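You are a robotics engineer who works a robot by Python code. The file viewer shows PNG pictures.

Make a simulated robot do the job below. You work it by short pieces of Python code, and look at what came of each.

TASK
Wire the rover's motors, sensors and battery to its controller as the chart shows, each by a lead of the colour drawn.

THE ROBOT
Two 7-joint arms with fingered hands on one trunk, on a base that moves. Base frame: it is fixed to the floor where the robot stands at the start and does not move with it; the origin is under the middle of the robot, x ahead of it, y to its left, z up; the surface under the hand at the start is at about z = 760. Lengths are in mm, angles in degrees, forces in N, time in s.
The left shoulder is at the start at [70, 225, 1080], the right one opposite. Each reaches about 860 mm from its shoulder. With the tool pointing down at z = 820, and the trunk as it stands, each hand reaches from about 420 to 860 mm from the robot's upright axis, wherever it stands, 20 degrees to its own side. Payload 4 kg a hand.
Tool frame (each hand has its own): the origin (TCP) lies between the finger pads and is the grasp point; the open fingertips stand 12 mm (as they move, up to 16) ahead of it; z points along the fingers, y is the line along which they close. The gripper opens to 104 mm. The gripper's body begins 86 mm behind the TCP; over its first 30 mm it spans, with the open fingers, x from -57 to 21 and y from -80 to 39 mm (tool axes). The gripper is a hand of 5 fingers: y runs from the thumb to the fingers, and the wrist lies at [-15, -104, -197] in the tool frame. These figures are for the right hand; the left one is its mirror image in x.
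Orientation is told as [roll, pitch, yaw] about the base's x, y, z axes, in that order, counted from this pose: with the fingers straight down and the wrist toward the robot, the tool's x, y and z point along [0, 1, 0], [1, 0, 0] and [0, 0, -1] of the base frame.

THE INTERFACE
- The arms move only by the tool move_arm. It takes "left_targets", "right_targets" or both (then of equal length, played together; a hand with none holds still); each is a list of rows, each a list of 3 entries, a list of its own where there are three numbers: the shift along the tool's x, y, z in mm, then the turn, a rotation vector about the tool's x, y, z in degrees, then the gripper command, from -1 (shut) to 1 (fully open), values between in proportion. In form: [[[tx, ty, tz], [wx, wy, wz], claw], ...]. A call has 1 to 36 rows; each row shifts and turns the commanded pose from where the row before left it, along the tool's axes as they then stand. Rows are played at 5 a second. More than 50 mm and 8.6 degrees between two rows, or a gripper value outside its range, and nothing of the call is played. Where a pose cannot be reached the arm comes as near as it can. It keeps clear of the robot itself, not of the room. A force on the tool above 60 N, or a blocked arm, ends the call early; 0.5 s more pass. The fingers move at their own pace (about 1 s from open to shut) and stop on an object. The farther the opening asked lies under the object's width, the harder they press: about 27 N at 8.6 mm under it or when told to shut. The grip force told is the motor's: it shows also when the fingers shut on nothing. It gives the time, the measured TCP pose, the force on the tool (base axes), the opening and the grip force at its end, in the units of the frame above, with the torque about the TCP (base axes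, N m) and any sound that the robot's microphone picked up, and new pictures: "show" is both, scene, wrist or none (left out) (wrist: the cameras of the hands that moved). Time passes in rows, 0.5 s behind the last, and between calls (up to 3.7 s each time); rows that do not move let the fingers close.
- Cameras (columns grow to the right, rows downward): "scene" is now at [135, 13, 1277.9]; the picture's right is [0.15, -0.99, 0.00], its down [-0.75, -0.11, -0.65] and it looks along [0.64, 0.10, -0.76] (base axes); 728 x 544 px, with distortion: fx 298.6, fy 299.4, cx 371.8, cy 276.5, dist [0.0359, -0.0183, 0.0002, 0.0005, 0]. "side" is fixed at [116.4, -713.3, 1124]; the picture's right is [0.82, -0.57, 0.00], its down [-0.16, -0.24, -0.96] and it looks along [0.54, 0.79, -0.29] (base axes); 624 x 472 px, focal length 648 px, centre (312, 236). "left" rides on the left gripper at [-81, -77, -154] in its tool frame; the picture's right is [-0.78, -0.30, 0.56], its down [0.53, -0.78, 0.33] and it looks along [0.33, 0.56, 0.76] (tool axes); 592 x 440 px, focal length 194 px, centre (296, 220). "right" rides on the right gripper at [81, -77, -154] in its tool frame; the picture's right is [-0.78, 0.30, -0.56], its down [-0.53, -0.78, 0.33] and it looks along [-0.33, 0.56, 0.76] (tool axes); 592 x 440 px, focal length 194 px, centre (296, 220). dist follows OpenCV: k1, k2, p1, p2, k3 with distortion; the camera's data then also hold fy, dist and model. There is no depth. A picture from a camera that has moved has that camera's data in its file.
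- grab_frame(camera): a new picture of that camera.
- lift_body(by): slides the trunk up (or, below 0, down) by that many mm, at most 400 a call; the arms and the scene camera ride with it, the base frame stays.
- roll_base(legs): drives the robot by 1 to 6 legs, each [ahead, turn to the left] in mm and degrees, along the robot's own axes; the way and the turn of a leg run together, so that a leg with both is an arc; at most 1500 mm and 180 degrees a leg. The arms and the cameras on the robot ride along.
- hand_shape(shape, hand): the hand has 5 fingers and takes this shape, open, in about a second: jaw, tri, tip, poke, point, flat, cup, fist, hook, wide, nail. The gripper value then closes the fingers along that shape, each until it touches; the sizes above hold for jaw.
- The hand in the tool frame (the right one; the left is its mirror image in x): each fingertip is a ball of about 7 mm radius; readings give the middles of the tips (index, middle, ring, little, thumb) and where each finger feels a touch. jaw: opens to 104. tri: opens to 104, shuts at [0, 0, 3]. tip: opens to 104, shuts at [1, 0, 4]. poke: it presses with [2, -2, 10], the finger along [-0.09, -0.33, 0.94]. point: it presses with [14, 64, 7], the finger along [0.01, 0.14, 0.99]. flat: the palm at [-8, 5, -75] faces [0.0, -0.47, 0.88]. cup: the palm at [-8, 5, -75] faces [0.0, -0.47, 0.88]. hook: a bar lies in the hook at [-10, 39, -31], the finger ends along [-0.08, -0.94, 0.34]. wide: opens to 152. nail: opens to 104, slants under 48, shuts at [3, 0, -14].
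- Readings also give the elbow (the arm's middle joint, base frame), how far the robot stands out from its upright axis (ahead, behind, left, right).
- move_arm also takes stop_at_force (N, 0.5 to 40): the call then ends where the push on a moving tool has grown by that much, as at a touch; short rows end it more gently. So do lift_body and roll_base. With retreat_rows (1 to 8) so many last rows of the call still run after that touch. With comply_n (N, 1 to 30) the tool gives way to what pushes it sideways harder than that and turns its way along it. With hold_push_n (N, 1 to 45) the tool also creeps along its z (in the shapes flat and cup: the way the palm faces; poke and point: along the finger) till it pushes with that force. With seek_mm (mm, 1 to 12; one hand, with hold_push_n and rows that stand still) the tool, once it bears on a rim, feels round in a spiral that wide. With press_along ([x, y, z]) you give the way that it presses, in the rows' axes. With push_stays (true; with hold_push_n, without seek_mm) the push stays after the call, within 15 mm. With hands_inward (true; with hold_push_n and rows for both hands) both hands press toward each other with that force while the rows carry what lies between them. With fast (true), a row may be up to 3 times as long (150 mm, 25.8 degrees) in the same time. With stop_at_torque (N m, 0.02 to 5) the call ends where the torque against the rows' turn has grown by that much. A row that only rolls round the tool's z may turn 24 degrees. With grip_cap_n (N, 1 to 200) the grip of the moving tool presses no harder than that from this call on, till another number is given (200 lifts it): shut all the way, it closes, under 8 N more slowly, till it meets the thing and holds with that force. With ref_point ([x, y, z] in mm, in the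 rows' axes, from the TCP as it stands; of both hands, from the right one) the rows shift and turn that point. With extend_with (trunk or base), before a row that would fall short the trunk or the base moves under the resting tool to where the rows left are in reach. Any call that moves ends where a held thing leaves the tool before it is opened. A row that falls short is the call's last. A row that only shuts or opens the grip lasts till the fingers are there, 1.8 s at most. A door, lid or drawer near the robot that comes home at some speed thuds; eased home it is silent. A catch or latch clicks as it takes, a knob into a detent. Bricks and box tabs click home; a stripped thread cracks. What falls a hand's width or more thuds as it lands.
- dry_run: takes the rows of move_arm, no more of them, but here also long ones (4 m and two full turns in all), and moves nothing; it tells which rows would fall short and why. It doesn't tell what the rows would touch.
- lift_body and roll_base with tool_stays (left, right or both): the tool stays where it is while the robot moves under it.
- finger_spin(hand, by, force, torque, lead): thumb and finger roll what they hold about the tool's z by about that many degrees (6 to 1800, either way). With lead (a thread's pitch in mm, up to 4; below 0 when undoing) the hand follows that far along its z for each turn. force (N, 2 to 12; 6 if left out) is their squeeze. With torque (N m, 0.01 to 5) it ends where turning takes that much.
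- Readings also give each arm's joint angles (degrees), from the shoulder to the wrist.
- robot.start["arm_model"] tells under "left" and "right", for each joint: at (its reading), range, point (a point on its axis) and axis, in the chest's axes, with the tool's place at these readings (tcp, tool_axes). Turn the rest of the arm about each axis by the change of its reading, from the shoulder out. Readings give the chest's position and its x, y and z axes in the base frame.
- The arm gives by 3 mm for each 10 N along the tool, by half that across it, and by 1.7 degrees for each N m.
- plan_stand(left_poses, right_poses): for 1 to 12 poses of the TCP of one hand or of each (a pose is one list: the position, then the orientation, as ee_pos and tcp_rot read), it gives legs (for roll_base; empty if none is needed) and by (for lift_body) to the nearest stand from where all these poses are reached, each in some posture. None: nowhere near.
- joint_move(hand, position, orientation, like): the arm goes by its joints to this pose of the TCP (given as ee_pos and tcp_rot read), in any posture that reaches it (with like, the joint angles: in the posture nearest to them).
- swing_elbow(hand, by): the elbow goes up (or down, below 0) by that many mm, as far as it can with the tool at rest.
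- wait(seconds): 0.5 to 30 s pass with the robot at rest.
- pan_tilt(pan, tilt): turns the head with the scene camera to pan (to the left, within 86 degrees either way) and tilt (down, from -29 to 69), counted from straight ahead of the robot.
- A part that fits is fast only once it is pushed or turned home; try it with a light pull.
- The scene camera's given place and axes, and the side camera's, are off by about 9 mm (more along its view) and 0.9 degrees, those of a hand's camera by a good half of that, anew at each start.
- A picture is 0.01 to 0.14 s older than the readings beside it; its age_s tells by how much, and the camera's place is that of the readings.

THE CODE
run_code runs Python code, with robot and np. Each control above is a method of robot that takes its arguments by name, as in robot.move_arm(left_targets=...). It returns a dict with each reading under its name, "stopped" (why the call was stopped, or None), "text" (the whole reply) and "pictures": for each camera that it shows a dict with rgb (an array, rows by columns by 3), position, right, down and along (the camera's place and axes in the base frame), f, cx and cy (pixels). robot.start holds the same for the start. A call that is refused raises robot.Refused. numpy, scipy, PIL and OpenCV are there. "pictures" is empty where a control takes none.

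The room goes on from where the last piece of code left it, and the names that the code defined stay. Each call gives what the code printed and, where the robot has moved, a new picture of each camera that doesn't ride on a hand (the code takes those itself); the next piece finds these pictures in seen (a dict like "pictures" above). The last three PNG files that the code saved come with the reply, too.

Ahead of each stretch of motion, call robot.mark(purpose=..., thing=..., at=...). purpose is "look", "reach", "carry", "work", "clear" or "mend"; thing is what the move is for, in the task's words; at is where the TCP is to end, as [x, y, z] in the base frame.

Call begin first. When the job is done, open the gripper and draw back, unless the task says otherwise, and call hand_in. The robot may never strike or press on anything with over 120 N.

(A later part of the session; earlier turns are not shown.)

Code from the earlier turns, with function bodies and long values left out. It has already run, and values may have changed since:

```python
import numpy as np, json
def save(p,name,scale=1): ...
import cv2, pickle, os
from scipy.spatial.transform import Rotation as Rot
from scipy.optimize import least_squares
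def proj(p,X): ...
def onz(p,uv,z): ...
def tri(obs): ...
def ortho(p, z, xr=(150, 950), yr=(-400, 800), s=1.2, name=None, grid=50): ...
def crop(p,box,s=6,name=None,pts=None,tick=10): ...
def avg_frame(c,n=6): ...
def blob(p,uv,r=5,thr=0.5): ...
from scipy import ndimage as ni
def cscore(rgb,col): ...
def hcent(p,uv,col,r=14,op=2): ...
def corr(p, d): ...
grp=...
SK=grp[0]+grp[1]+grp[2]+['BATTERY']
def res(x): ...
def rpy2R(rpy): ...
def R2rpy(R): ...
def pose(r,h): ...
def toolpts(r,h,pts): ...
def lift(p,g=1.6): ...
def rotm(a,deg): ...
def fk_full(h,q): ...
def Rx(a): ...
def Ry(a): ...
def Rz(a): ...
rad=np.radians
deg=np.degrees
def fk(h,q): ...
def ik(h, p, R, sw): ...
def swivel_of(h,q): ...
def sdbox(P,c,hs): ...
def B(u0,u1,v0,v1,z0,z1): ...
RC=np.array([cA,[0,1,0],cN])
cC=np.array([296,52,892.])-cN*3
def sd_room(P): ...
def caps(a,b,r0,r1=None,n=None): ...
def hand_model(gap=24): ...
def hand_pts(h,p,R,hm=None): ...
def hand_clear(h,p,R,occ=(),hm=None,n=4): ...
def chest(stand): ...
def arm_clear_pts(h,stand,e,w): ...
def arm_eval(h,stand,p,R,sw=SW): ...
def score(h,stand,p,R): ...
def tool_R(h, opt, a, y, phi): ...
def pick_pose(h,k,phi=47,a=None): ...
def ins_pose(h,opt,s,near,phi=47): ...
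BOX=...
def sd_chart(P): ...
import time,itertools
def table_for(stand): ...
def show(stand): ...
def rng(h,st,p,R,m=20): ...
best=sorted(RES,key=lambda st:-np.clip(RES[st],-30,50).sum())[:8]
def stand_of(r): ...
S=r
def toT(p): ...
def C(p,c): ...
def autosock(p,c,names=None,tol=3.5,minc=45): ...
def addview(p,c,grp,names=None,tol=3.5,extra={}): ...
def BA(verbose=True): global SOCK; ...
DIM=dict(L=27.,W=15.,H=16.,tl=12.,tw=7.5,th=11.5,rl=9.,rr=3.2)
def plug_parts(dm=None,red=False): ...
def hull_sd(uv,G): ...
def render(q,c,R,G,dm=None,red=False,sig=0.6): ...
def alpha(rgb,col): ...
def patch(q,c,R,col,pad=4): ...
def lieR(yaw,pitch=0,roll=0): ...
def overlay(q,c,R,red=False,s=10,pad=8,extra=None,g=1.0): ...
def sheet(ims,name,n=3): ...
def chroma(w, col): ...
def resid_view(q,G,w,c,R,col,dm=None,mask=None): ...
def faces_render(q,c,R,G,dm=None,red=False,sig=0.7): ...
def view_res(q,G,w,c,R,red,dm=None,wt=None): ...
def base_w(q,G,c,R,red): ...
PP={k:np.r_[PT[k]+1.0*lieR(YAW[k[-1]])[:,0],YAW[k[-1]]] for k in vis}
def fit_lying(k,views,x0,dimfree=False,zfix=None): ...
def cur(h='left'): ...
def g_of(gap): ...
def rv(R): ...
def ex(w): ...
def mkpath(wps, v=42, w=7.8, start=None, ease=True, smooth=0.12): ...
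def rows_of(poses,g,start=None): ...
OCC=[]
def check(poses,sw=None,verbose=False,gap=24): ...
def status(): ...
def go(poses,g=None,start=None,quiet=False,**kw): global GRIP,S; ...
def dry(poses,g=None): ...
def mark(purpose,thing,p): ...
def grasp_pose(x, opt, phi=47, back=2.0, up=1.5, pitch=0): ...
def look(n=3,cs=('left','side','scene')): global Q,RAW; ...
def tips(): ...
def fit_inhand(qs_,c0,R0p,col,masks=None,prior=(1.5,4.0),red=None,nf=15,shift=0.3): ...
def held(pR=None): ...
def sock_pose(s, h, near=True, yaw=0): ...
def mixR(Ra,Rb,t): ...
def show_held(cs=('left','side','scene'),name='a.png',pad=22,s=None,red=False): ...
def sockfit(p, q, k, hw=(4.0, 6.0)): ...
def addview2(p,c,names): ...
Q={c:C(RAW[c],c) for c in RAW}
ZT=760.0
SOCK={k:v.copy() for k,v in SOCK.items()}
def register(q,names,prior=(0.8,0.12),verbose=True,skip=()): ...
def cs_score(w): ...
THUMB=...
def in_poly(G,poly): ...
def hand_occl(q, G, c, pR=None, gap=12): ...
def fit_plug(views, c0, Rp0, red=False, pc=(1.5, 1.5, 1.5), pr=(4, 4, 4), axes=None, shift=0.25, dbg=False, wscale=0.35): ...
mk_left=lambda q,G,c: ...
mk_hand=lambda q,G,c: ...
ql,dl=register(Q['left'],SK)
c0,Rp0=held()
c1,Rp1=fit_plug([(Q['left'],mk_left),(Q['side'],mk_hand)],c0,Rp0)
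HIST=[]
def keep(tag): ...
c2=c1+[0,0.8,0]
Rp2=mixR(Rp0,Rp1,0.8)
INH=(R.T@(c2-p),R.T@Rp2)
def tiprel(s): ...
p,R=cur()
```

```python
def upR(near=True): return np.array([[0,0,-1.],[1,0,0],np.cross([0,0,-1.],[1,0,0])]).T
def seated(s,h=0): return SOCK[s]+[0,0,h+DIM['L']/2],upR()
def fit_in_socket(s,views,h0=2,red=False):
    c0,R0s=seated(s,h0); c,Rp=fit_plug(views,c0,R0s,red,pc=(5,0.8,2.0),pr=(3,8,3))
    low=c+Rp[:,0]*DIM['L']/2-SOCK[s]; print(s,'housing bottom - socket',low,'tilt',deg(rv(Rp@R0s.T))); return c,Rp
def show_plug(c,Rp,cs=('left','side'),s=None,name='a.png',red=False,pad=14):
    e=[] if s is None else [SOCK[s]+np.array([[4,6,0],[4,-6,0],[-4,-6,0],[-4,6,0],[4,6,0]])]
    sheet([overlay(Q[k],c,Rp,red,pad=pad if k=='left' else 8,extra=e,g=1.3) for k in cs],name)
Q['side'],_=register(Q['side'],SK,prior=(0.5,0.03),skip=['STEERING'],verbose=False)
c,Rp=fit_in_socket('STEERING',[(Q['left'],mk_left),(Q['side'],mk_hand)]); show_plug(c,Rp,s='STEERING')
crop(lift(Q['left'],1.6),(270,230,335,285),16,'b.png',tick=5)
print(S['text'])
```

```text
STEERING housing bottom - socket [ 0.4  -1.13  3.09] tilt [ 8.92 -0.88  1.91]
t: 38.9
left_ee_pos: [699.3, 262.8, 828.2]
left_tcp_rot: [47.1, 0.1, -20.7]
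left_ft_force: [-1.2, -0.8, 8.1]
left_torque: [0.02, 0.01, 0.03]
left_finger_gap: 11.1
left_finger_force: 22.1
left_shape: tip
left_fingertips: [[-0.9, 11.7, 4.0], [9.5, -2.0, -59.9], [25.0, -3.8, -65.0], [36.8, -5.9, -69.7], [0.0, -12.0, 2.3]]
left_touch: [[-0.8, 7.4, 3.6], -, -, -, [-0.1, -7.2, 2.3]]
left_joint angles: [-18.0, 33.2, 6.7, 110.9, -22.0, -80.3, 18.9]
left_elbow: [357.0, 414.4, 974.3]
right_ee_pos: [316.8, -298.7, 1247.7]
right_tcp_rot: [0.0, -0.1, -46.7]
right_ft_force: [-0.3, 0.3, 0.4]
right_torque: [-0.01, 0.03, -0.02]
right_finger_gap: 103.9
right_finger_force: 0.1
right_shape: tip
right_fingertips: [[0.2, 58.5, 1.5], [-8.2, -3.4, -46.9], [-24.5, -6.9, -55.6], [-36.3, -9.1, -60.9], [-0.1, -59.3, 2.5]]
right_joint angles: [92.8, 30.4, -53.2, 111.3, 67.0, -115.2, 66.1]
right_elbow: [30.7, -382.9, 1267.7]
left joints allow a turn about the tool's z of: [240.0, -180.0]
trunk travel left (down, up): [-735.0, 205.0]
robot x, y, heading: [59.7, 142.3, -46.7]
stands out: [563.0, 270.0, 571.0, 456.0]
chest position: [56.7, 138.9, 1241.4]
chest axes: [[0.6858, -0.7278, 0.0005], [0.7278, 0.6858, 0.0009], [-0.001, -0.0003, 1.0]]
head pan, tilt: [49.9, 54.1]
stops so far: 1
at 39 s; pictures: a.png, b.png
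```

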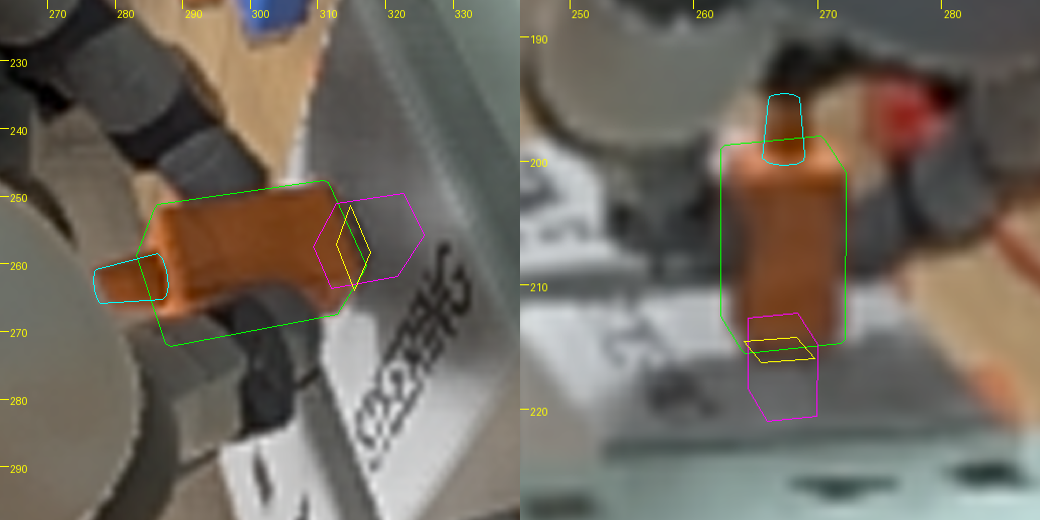

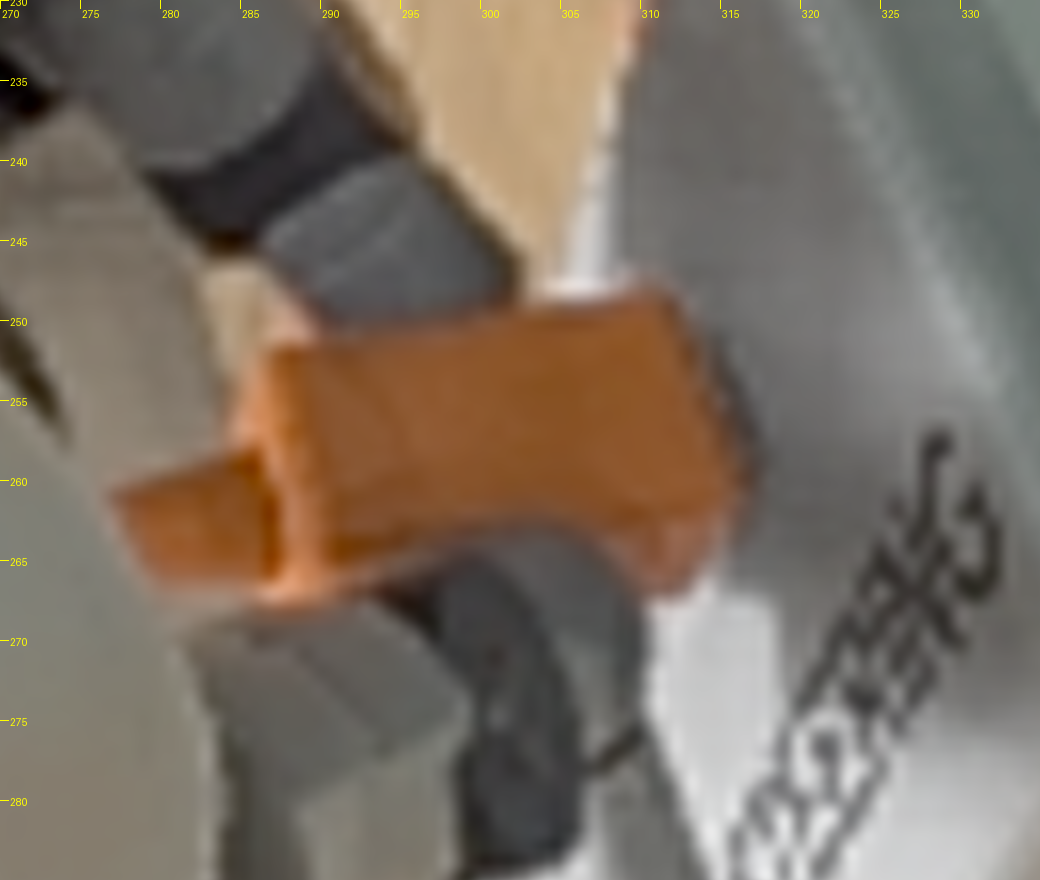

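```python
keep('steer tilted')
p,R=cur()
go([(p+np.array([-0.3,1.1,-0.6])*min(i+1,4),R) for i in range(6)])
look(); Q['left'],_=register(Q['left'],SK,skip=['STEERING'])
c,Rp=fit_in_socket('STEERING',[(Q['left'],mk_left),(Q['side'],mk_hand)]); show_plug(c,Rp,s='STEERING')
```

```text
t 40.2 stop: None | p [580.06 474.22 826.  ] F [ 0.03 -3.26  9.7 ] Tq [-0.   -0.02 -0.05] gap 11.2 gf 21.8 
  q [-18.6, 33.3, 7.1, 110.8, -21.7, -79.6, 19.1] sw 39 arm clear 77 chest z 1241.4 tips [-0.9, 11.7, 4.0] [0.0, -12.0, 2.3]
   left_mean force : [-0.2, -3.01, 9.81]
   left_touch : [[-1.4, 8.3, 3.6], None, None, None, [0.1, -8.0, 1.0]]
   right_mean force : [0.39, 0.0, -0.34]
   left joints allow a turn about the tool's z of : [240.0, -180.0]
   heard : snap
  err [ 1.39 -1.17  0.2 ] [-0.09  0.2  -0.1 ]
reg [-0.36 -0.61  1.5 ] [ 0.04 -0.07  0.05] {'A': (-0.0, -0.1), 'B': (-0.1, -0.1), '1': (-0.1, -0.2), '2': (0.3, 0.4), 'EDGE': (-0.0, -0.0), 'RANGE': (-0.0, 0.1)}
STEERING housing bottom - socket [0.37 0.39 0.55] tilt [ 7.39 -2.32  3.78]
at 40 s; pictures: scene, side, a.png
```

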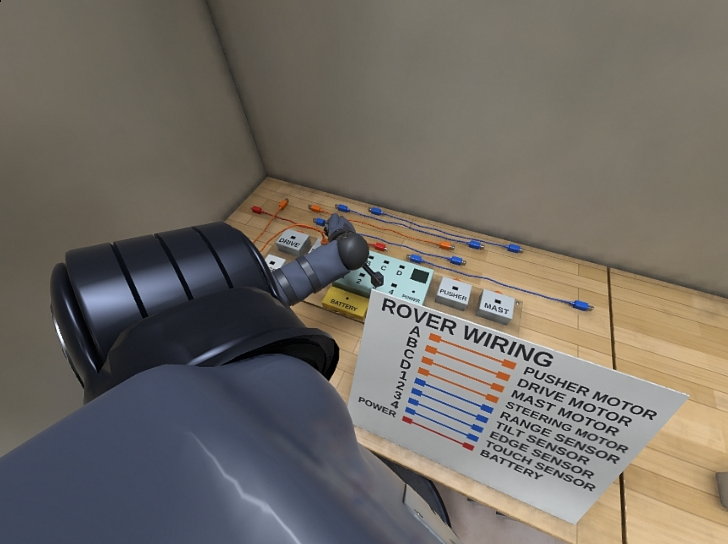

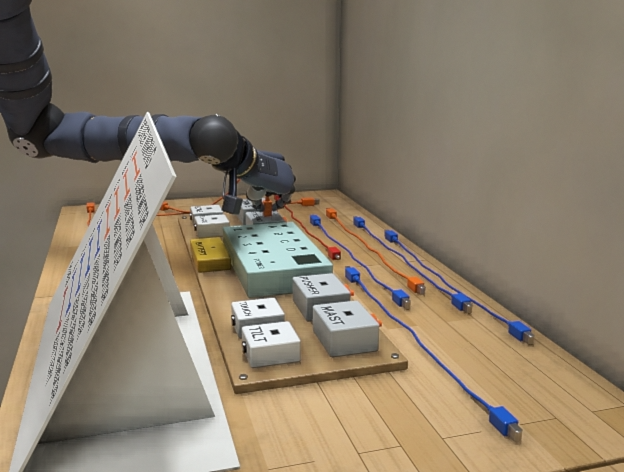

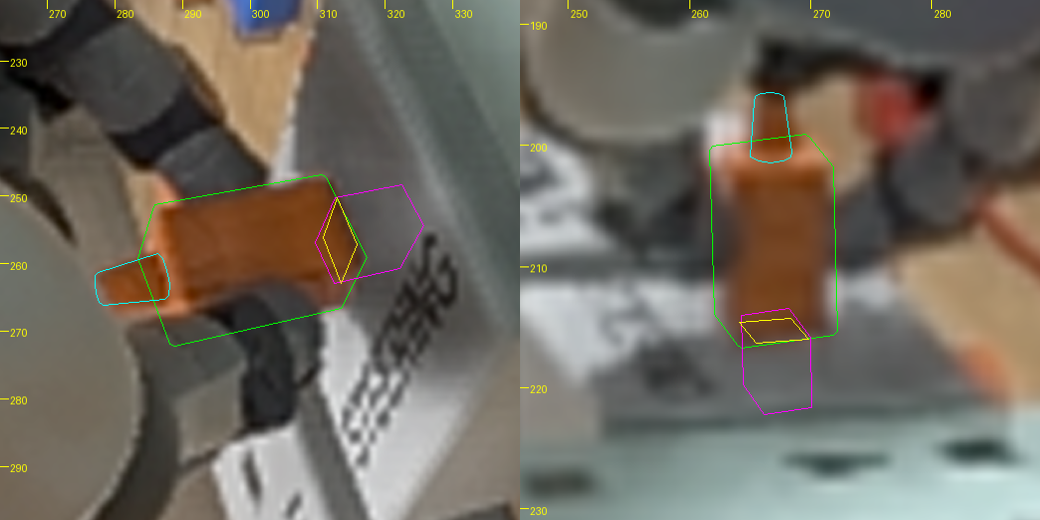

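```python
keep('steer home')
p,R=cur()
go([(p+np.array([0.3,-2.4,2.2])*min(i+1,2),R) for i in range(4)])
p,R=cur()
go([(p+np.array([0,-0.6,1.0])*min(i+1,3),R) for i in range(5)],stop_at_force=4)
```

```text
t 41.1 stop: None | p [577.94 473.3  826.9 ] F [2.06 0.48 1.8 ] Tq [ 0.03 -0.03 -0.02] gap 11.0 gf 21.8 
  q [-18.3, 33.2, 7.0, 111.1, -21.6, -80.2, 18.8] sw 38 arm clear 78 chest z 1241.3 tips [-0.9, 11.7, 4.0] [-1.2, -11.7, 2.7]
   left_mean force : [1.94, 0.27, 2.8]
   left_touch : [[-1.2, 8.7, 4.1], None, None, None, [-0.6, -7.9, 2.6]]
   right_mean force : [-0.28, -0.01, 0.4]
   left joints allow a turn about the tool's z of : [240.0, -180.0]
  err [-2.72  3.88 -3.5 ] [-0.1  0.   0.2]
t 42.6 stop: stopped in row 5 (left hand): the force on the tool changed by as much as was asked; the commanded pose now lies on the row's line, as far along as the tool got | p [577.94 472.99 827.4 ] F [ 1.01  0.76 -0.1 ] Tq [ 0.02 -0.   -0.02] gap 10.7 gf 21.8 
  q [-18.3, 33.2, 7.1, 111.3, -21.4, -80.5, 18.5] sw 38 arm clear 79 chest z 1240.5 tips [-0.9, 11.7, 4.0] [-1.2, -11.7, 2.7]
   left_mean force : [2.12, 2.92, -2.37]
   left_touch : [[-0.9, 8.7, 4.3], None, None, None, [-1.6, -8.5, 1.5]]
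   right_mean force : [0.4, -0.04, -0.38]
   left joints allow a turn about the tool's z of : [240.0, -180.0]
   stopped in row 5 (left hand) : the force on the tool changed by as much as was asked; the commanded pose now lies on the row's line, as far along as the tool got
  err [ 0.    1.48 -2.5 ] [-0.08  0.4  -0.1 ]
at 43 s; pictures: scene, side
```

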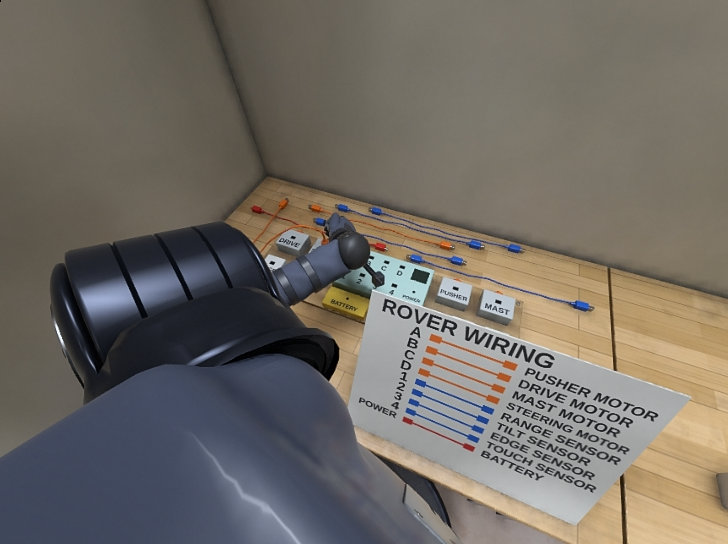

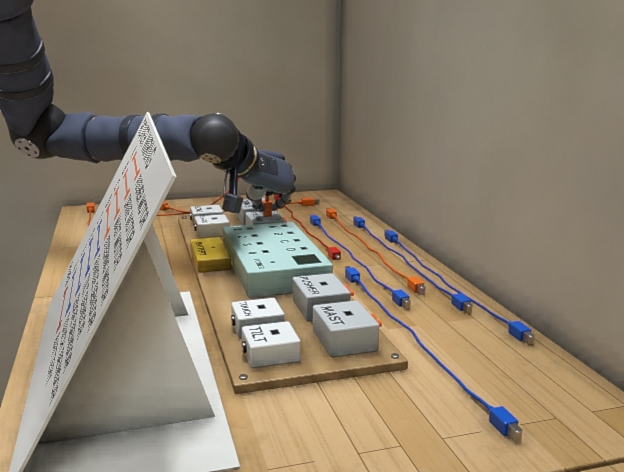

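```python
look(); Q['left'],_=register(Q['left'],SK,skip=['STEERING'])
def find_plug(views,x0,red=False,pc=(6,6,0.2),yaw=15,roll=0):
    c,Rp=fit_plug(views,np.r_[x0[:2],767.0],lieR(x0[3],0,roll),red,pc=pc,pr=(0.3,0.3,yaw),axes=np.eye(3))
    return np.r_[c,deg(np.arctan2(Rp[1,0],Rp[0,0]))]
for k in PP: PP[k][2]=767.0
show_plug(PP['O2L'][:3],lieR(PP['O2L'][3]),pad=30)
print(hand_clear('left',*grasp_pose(PP['O2L'],1)))
```

```text
reg [-2.18 -1.04  0.19] [-0.02  0.01 -0.  ] {'A': (-0.0, -0.1), 'B': (-0.1, 0.0), '1': (-0.1, -0.1), '2': (0.3, 0.2), 'EDGE': (0.0, -0.0), 'RANGE': (0.0, 0.1)}
[(9.3, 'fingers', 'table'), (31.7, 'curled', 'table'), (45.4, 'cam', 'table'), (52.9, 'palm', 'table')]
at 43 s; pictures: a.png
```

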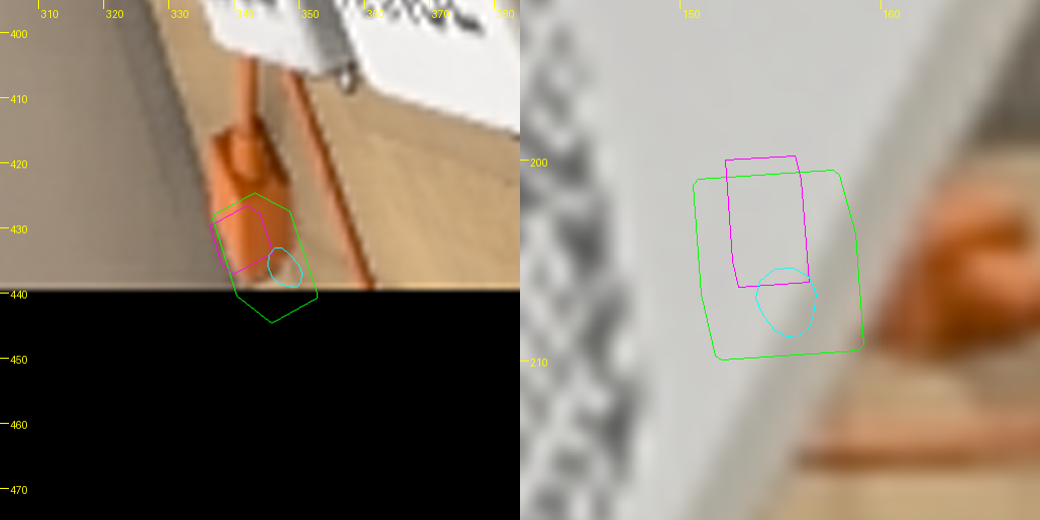

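```python
p,R=cur(); OCC=['STEERING']
xg=np.array([404,764,767,110.]); pg,Rg=grasp_pose(xg,1)
back=p-R[:,2]*45+[0,0,25]
path=mkpath([(p-R[:,2]*20+[0,0,6],R),(back+[0,0,25],R),(np.array([500,520,950.]),mixR(R,Rg,0.4)),(np.array([420,700,900.]),Rg),(pg+[0,-8,55],Rg)],v=40)
check(path,35); check(path,10); dry(path,g_of(28))
mark('clear','orange plug in the STEERING motor',back)
go([(p,R)]*2,g_of(28),quiet=True)
go(path[:3],quiet=True)
mark('reach','orange lead of the steering motor: its other plug',pg)
go(path[3:])
look(); Q['left'],_=register(Q['left'],SK); save(Q['left'],'l.png',2)
```

```text
rows 14 hand (7.1, 'tips', 'plugSTEERING', 0) arm (51, 1) end q [-40.  15.  56. 105.  -4. -56.   3.]
rows 14 hand (7.1, 'tips', 'plugSTEERING', 0) arm (49, 1) end q [-23.   6.  69. 105.  -4. -54. -22.]
every row is in reach
t 47.9 stop: None | p [404.1  751.32 825.9 ] F [-0.57  0.76 -0.3 ] Tq [0.01 0.01 0.  ] gap 28.8 gf 0.1 
  q [-44.7, 18.1, 53.2, 105.1, -4.1, -55.8, 9.2] sw 42 arm clear 170 chest z 1241.0 tips [0.1, 20.4, 4.1] [0.0, -22.2, 2.7]
   left joints allow a turn about the tool's z of : [220.0, -210.0]
  err [-1.35 -0.68 -0.01] [ 0.06  0.13 -0.01]
no sockets
at 48 s; pictures: scene, side, l.png
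```

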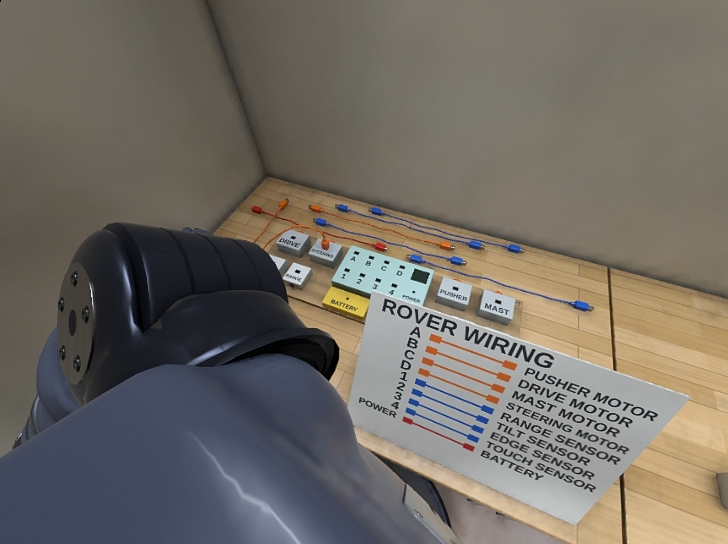

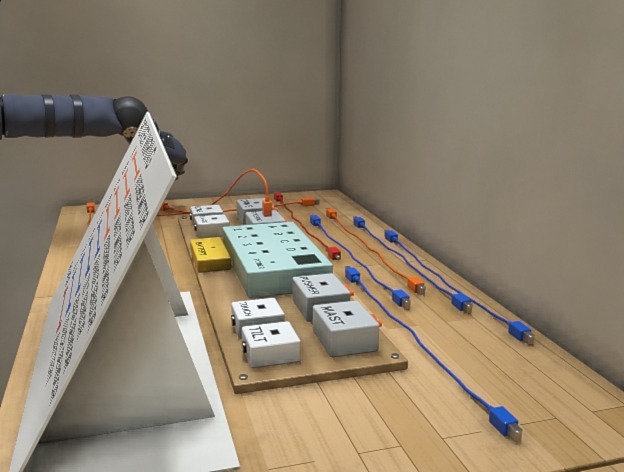

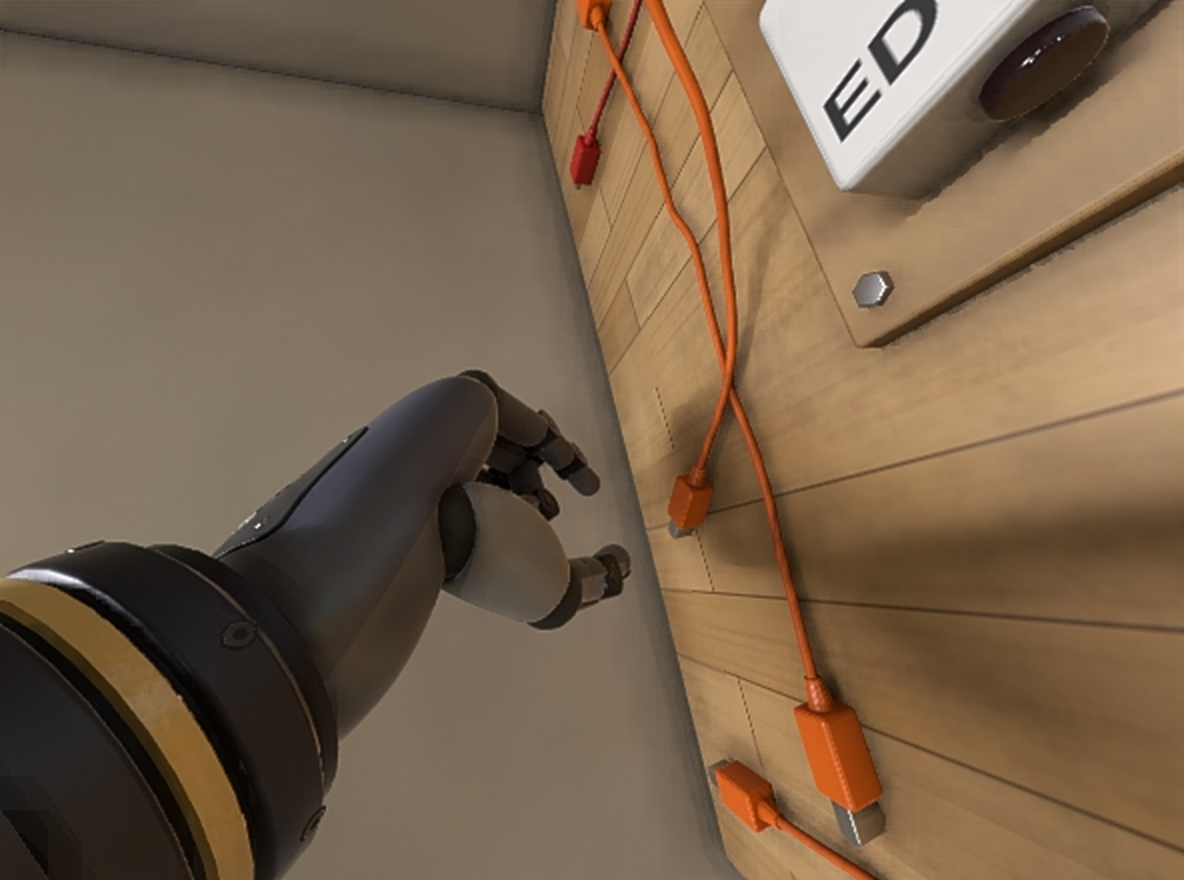

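```python
def guess(q,uv_c,uv_cord):
    a=onz(q,uv_c,767); b=onz(q,uv_cord,767); return np.r_[a,deg(np.arctan2(a[1]-b[1],a[0]-b[0]))]
x0=guess(Q['left'],(345,251),(350,235)); print(x0)
x=find_plug([(Q['left'],None)],x0); print(x)
show_plug(x[:3],lieR(x[3]),pad=10)
for k in ('O3N','O1L'): print(k,PP[k],find_plug([(Q['left'],None)],PP[k]))
```

```text
[402.82 758.57 767.   128.02]
[403.52 755.44 767.15 128.39]
O3N [303.36 708.91 767.   180.84] [304.87 706.66 768.38 179.87]
O1L [257.5  782.4  767.    90.15] [258.59 780.1  767.24  89.38]
at 48 s; pictures: a.png
```

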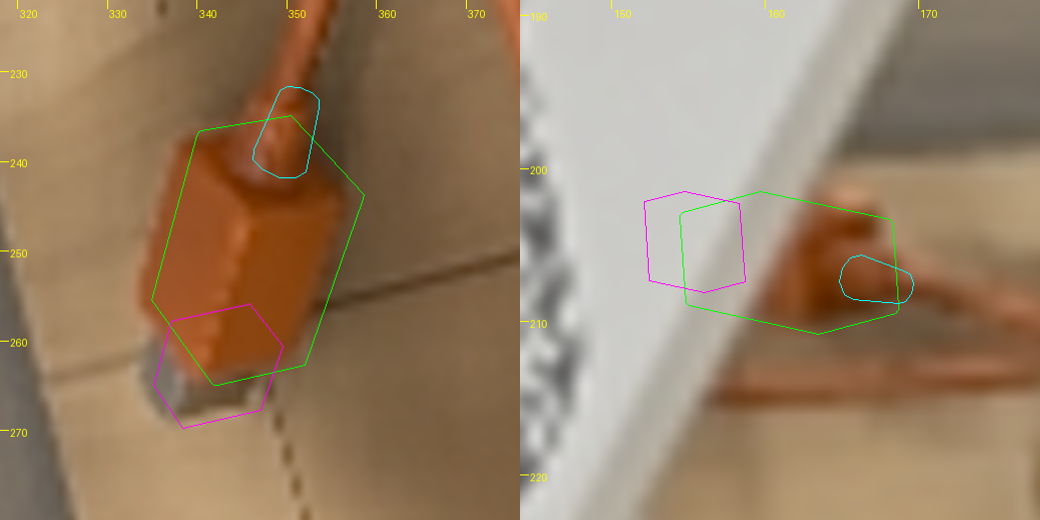

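```python
def fit_plug(views,c0,Rp0,red=False,pc=(1.5,1.5,1.5),pr=(4,4,4),axes=None,shift=0.2,wscale=0.35,init=None,iters=2):
    c,R=(np.array(c0,float),Rp0.copy()) if init is None else init; Ax=Rp0 if axes is None else axes
    for it in range(iters):
        data=[]
        for q,mk in views:
            pa=patch(q,c,R,'O')
            if pa is None: continue
            G,w=pa; A=faces_render(q,c,R,G,None,red); wt=ni.binary_dilation(A[:4].sum(0)>0.5,iterations=3)*1.0
            if mk is not None: wt=wt*~mk(q,G,c)
            if wt.sum()<20: continue
            y=cs_score(w); ins=(A[:3].sum(0)>0.8)&(wt>0); lvl=np.median(y[ins]) if ins.any() else 40
            out=(A[:4].sum(0)<0.05)&(wt>0); b=np.clip(np.median(y[out]),-3,0.3*lvl) if out.any() else 0
            data.append((q,G,(y-b)/max(lvl-b,10),wt))
        def f(x):
            cc=c+x[:3]; RR=ex(rad(x[3:6]))@R; sh=x[6:].reshape(-1,2); r=[]
            for (q,G,y,wt),s in zip(data,sh):
                A=faces_render(q,cc,RR,G+s*(len(data)>1),None,red,sig=0.8)[:4].reshape(4,-1).T; m=wt.ravel()>0; A=A[m]; yy=y.ravel()[m]
                co=np.linalg.solve(A.T@A+2*np.eye(4),A.T@yy+2.0); e=(A@co-yy)/wscale; r.append(e/(1+e*e)**0.25)
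            return np.concatenate(r+[sh.ravel()/shift,(cc-c0)@Ax/pc,deg(rv(RR@Rp0.T))@Ax/pr])
        n=6+2*len(data); s=least_squares(lambda dy:f(dy-10),np.full(n,10.),diff_step=2e-3,max_nfev=15); x=s.x-10
        c=c+x[:3]; R=ex(rad(x[3:6]))@R
    fit_plug.cost=s.cost
    return c,R
def mk_chart(q,G,c):
    s=np.array(list(itertools.product((-1,1),repeat=3)),float); P=(s*[151,210,3])@RC+cC
    return hull_sd(proj(q,P),G)<1.5
def ypr(R): return Rot.from_matrix(R).as_euler('ZYX',degrees=True)
for r0 in (0,25,-25,90):
    c,Rp=fit_plug([(Q['left'],None),(Q['side'],mk_chart)],x0[:3]+[0,0,1],lieR(128,0,r0),pc=(6,6,2),pr=(15,10,15)); print(r0,c,ypr(Rp),fit_plug.cost)
    if r0==0: best=(c,Rp,fit_plug.cost)
    elif fit_plug.cost<best[2]: best=(c,Rp,fit_plug.cost)
show_plug(best[0],best[1],pad=8)
ims=[crop(lift(Q['left'],1.5),(325,225,370,275),14,tick=5),crop(lift(Q['side'],1.5),(150,185,195,235),14,tick=5)]; sheet(ims,'b.png')
```

```text
0 [404.05 757.07 768.65] [128.34  -0.82  -4.31] 28.255235131116898
25 [404.04 757.2  768.59] [128.16  -0.62  -3.99] 29.527910101096992
-25 [404.05 757.09 768.65] [128.36  -0.84  -4.8 ] 29.043907947280232
90 [404.04 756.38 768.75] [129.85  -1.13  84.92] 40.23720975685602
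at 48 s; pictures: a.png, b.png
```

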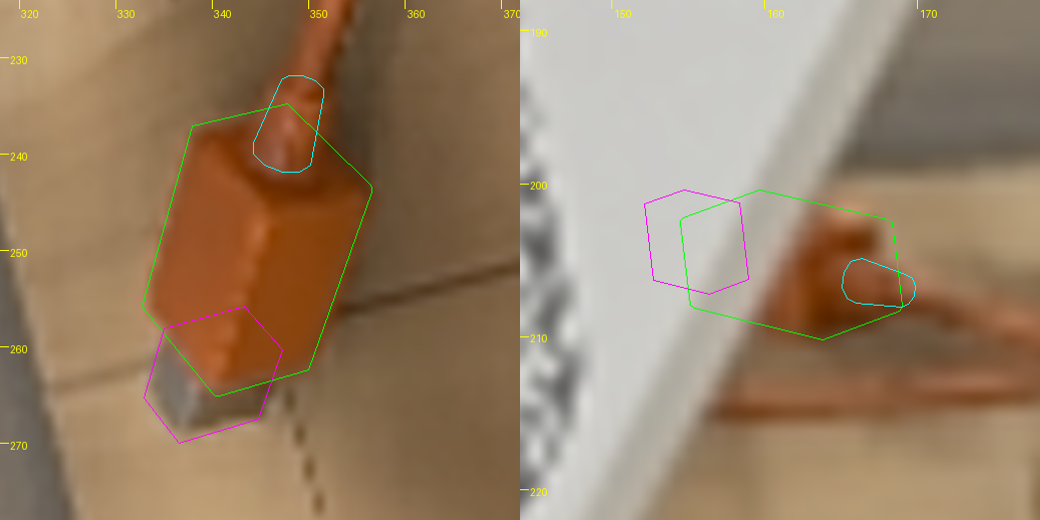

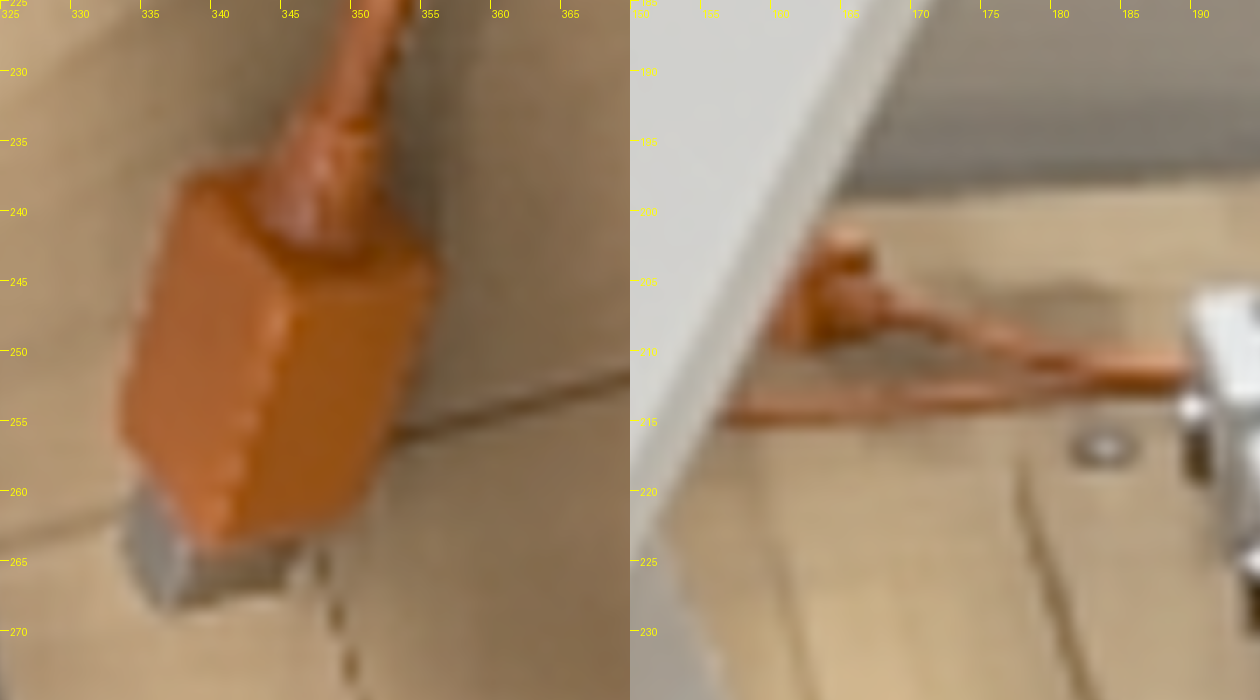

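```python
def pick(x,opt,thing,phi=47,back=2.0,up=2.0,pitch=0,cap=16,gap=28,via=None):
    global INH,PICK
    pg,Rg=grasp_pose(x,opt,phi,back,up,pitch); print(hand_clear('left',pg,Rg,OCC,hand_model(gap)))
    mark('reach',thing,pg)
    path=mkpath((via or [])+[(pg+[0,0,22],Rg),(pg+[0,0,7],Rg)],v=20,w=6); go(path,g_of(gap),quiet=True)
    p,R=cur(); print('above: err',p-path[-1][0],S['stopped'])
    if S['stopped']: status(); return
    e=np.clip(p-path[-1][0],-2,2)*0.4
    go(mkpath([(pg+[e[0],e[1],0],Rg)],v=2.5,ease=False),stop_at_force=2.5)
    PICK=(x,opt,pg,Rg)
def close(cap=16):
    global INH
    p,R=cur(); go([(p,R)]*3,-1,grip_cap_n=cap)
    x=PICK[0]; p,R=cur(); c=R.T@(x[:3]-p); c[1]=-0.6; INH=(c,R.T@lieR(x[3])); print('in hand',INH[0])
x=np.array([403.3,757.8,767,128.3])
pick(x,1,'orange lead of the steering motor: its other plug')
look(); e=[[t] for t in tips()[[0,4]]]
sheet([overlay(Q['left'],x[:3],lieR(x[3]),pad=22,extra=e,g=1.4)],'a.png')
print(tips()[[0,4]])
```

```text
[(6.3, 'cam', 'EDGE_m'), (9.8, 'fingers', 'table'), (17.6, 'cam', 'RANGE_m'), (32.2, 'curled', 'table')]
above: err [ 0.19 -0.04  1.09] None
t 50.6 stop: None | p [407.29 755.34 770.4 ] F [-0.73  0.6   1.9 ] Tq [0.05 0.01 0.01] gap 28.6 gf 0.1 
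  q [-30.1, 19.0, 49.7, 91.8, -18.1, -65.6, 20.5] sw 28 arm clear 114 chest z 1238.8 tips [0.1, 20.4, 4.1] [0.0, -22.2, 2.7]
   left_touch : [[-1.6, 23.7, 12.4], None, None, None, [-3.3, -24.5, 12.1]]
   left joints allow a turn about the tool's z of : [160.0, -130.0]
  err [ 1.28  0.9  -1.01] [-0.08 -0.06  0.19]
[[421.47 770.28 767.46]
 [388.77 742.97 768.42]]
at 51 s; pictures: scene, side, a.png
```

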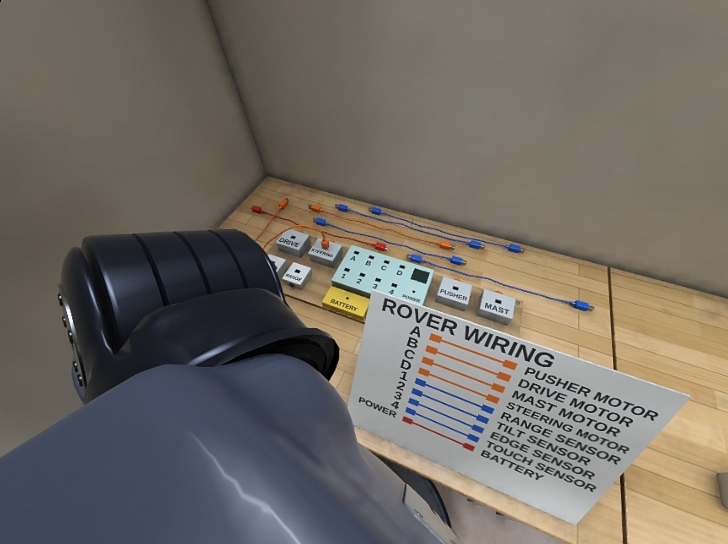

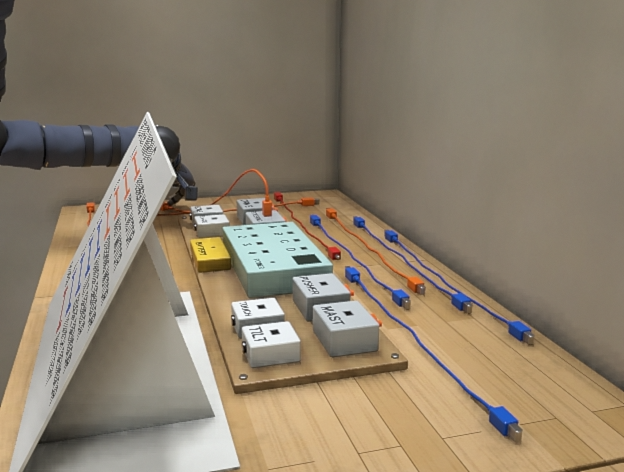

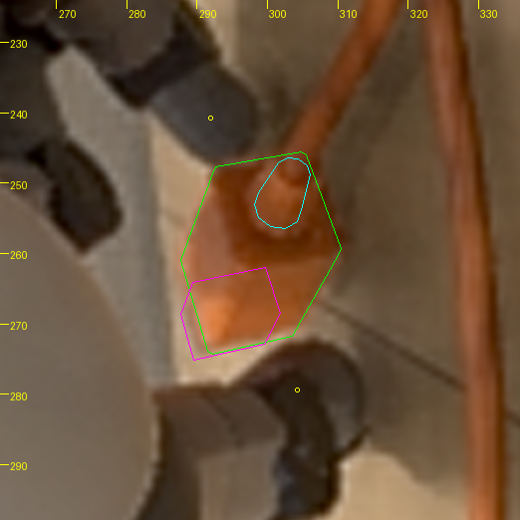

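```python
close(18)
look(); keep('O2L closed')
c0,Rp0=held(); c1,Rp1=fit_plug([(Q['left'],mk_left)],c0,Rp0,pc=(1.0,1.5,1.5),pr=(4,4,3)); print((c1-c0)@Rp0,deg(rv(Rp0.T@Rp1)))
show_plug(c1,Rp1,('left',),pad=20)
p,R=cur()
pi,Ri=sock_pose('D',0); print(pi,hand_clear('left',pi,Ri,OCC)); ph,_=sock_pose('D',24)
path=mkpath([(p+[2,-3,45],R),(np.array([480,640,910.]),mixR(R,Ri,0.3)),(np.array([600,450,940.]),mixR(R,Ri,0.7)),(np.array([625,320,915.]),mixR(R,Ri,0.95)),(ph+[8,0,22],Ri),(ph,Ri)],v=35,w=7)
for sw in (10,30,60): check(path,sw)
dry(path)
```

```text
t 51.7 stop: None | p [407.67 755.47 771.8 ] F [0.47 0.79 2.7 ] Tq [ 0.04 -0.07  0.01] gap 7.8 gf 18.0 
  q [-30.1, 19.1, 49.7, 91.8, -18.2, -65.5, 20.6] sw 28 arm clear 115 chest z 1238.8 tips [-1.5, 12.7, 5.4] [0.5, -13.9, 3.1]
   left_mean force : [0.9, 0.47, 3.14]
   left_touch : [[-0.9, 8.5, 7.0], None, None, None, [-0.1, -8.5, 3.5]]
   right_mean force : [0.07, -0.13, 0.07]
   left joints allow a turn about the tool's z of : [160.0, -130.0]
  err [0.38 0.13 1.4 ] [ 0.2  -0.09 -0.2 ]
in hand [ 0.05 -0.6   6.6 ]
[0.01 2.49 1.94] [-3.43 -1.84  0.57]
[588.18 272.54 830.44] [(9.4, 'tips', 'ctl'), (10.6, 'curled', 'ctl'), (18.0, 'fingers', 'ctl'), (30.0, 'palm', 'ctl')]
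rows 20 hand (27.1, 'cam', 'EDGE_m', 0) arm (104, 19) end q [-12.  14.  35. 107.  60. -62.  11.]
rows 20 hand (27.1, 'cam', 'EDGE_m', 0) arm (137, 0) end q [-21.  27.  25. 107.  66. -48.  20.]
rows 20 hand (27.1, 'cam', 'EDGE_m', 0) arm (137, 0) end q [-30.  50.  12. 107.  71. -25.  36.]
every row is in reach
at 52 s; pictures: scene, side, a.png
```

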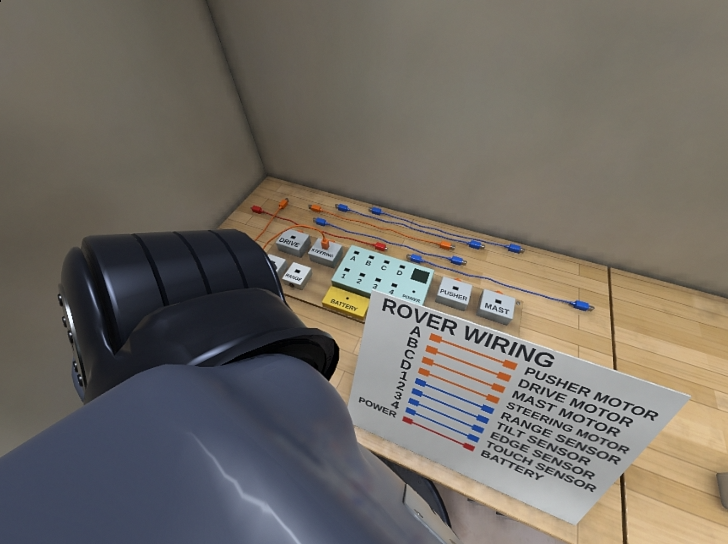

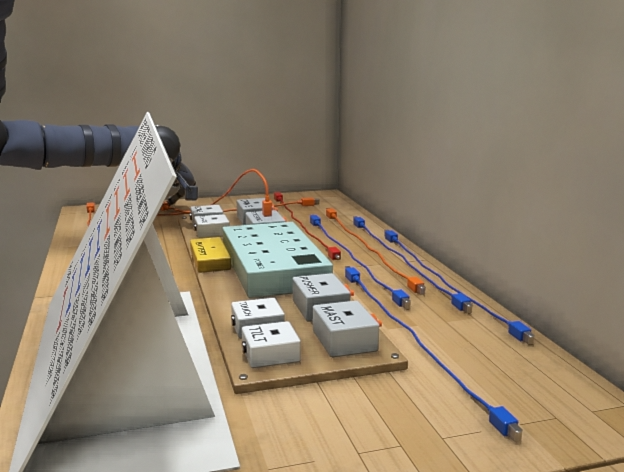

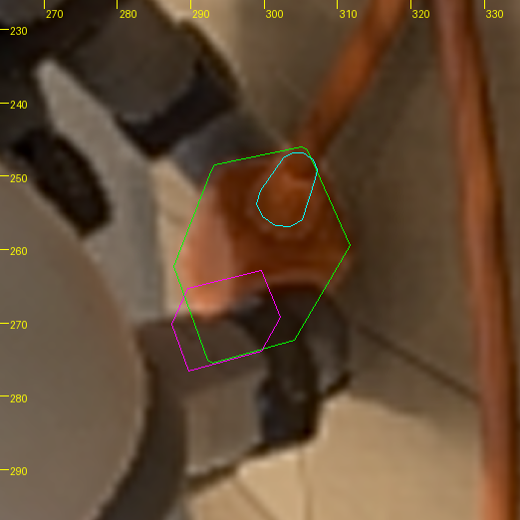

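```python
path=mkpath([(p+[2,-3,45],R),(np.array([450,650,880.]),mixR(R,Ri,0.25)),(np.array([480,480,895.]),mixR(R,Ri,0.6)),(np.array([530,330,890.]),mixR(R,Ri,0.9)),(ph+[-3,2,16],Ri),(ph,Ri)],v=35,w=7)
for sw in (10,30,60): check(path,sw)
dry(path)
mark('carry','orange plug into socket D',pi)
go(path)
look(); keep('D hover'); Q['left'],_=register(Q['left'],SK); show_held(s='D'); save(Q['left'],'l.png',2)
```

```text
rows 19 hand (26.8, 'cam', 'EDGE_m', 0) arm (104, 18) end q [-12.  14.  35. 107.  60. -62.  11.]
rows 19 hand (26.8, 'cam', 'EDGE_m', 0) arm (136, 0) end q [-21.  27.  25. 107.  66. -48.  20.]
rows 19 hand (26.8, 'cam', 'EDGE_m', 0) arm (136, 0) end q [-30.  50.  12. 107.  71. -25.  36.]
every row is in reach
t 56.0 stop: None | p [586.98 271.24 852.7 ] F [ 0.32 -0.32  0.8 ] Tq [-0.01 -0.03 -0.01] gap 7.3 gf 8.4 
  q [-11.5, 12.6, 35.5, 106.4, 59.2, -63.6, 10.4] sw 8 arm clear 102 chest z 1238.9 tips [-1.0, 10.6, 5.1] [0.5, -13.9, 3.1]
   left_touch : [[-1.5, 7.5, 5.5], None, None, None, [-0.1, -8.6, 2.2]]
   left joints allow a turn about the tool's z of : [180.0, -80.0]
  err [-1.2  -1.3  -1.74] [-0.3   0.41  0.19]
reg [-1.45  0.81  0.1 ] [-0.04 -0.06 -0.06] {'2': (-0.0, 0.1), 'POWER': (-0.1, 0.1), 'PUSHER': (0.1, -0.0), 'MAST': (0.0, -0.0), 'TOUCH': (0.1, -0.0), 'TILT': (-0.1, -0.1)}
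at 56 s; pictures: scene, side, a.png, l.png
```

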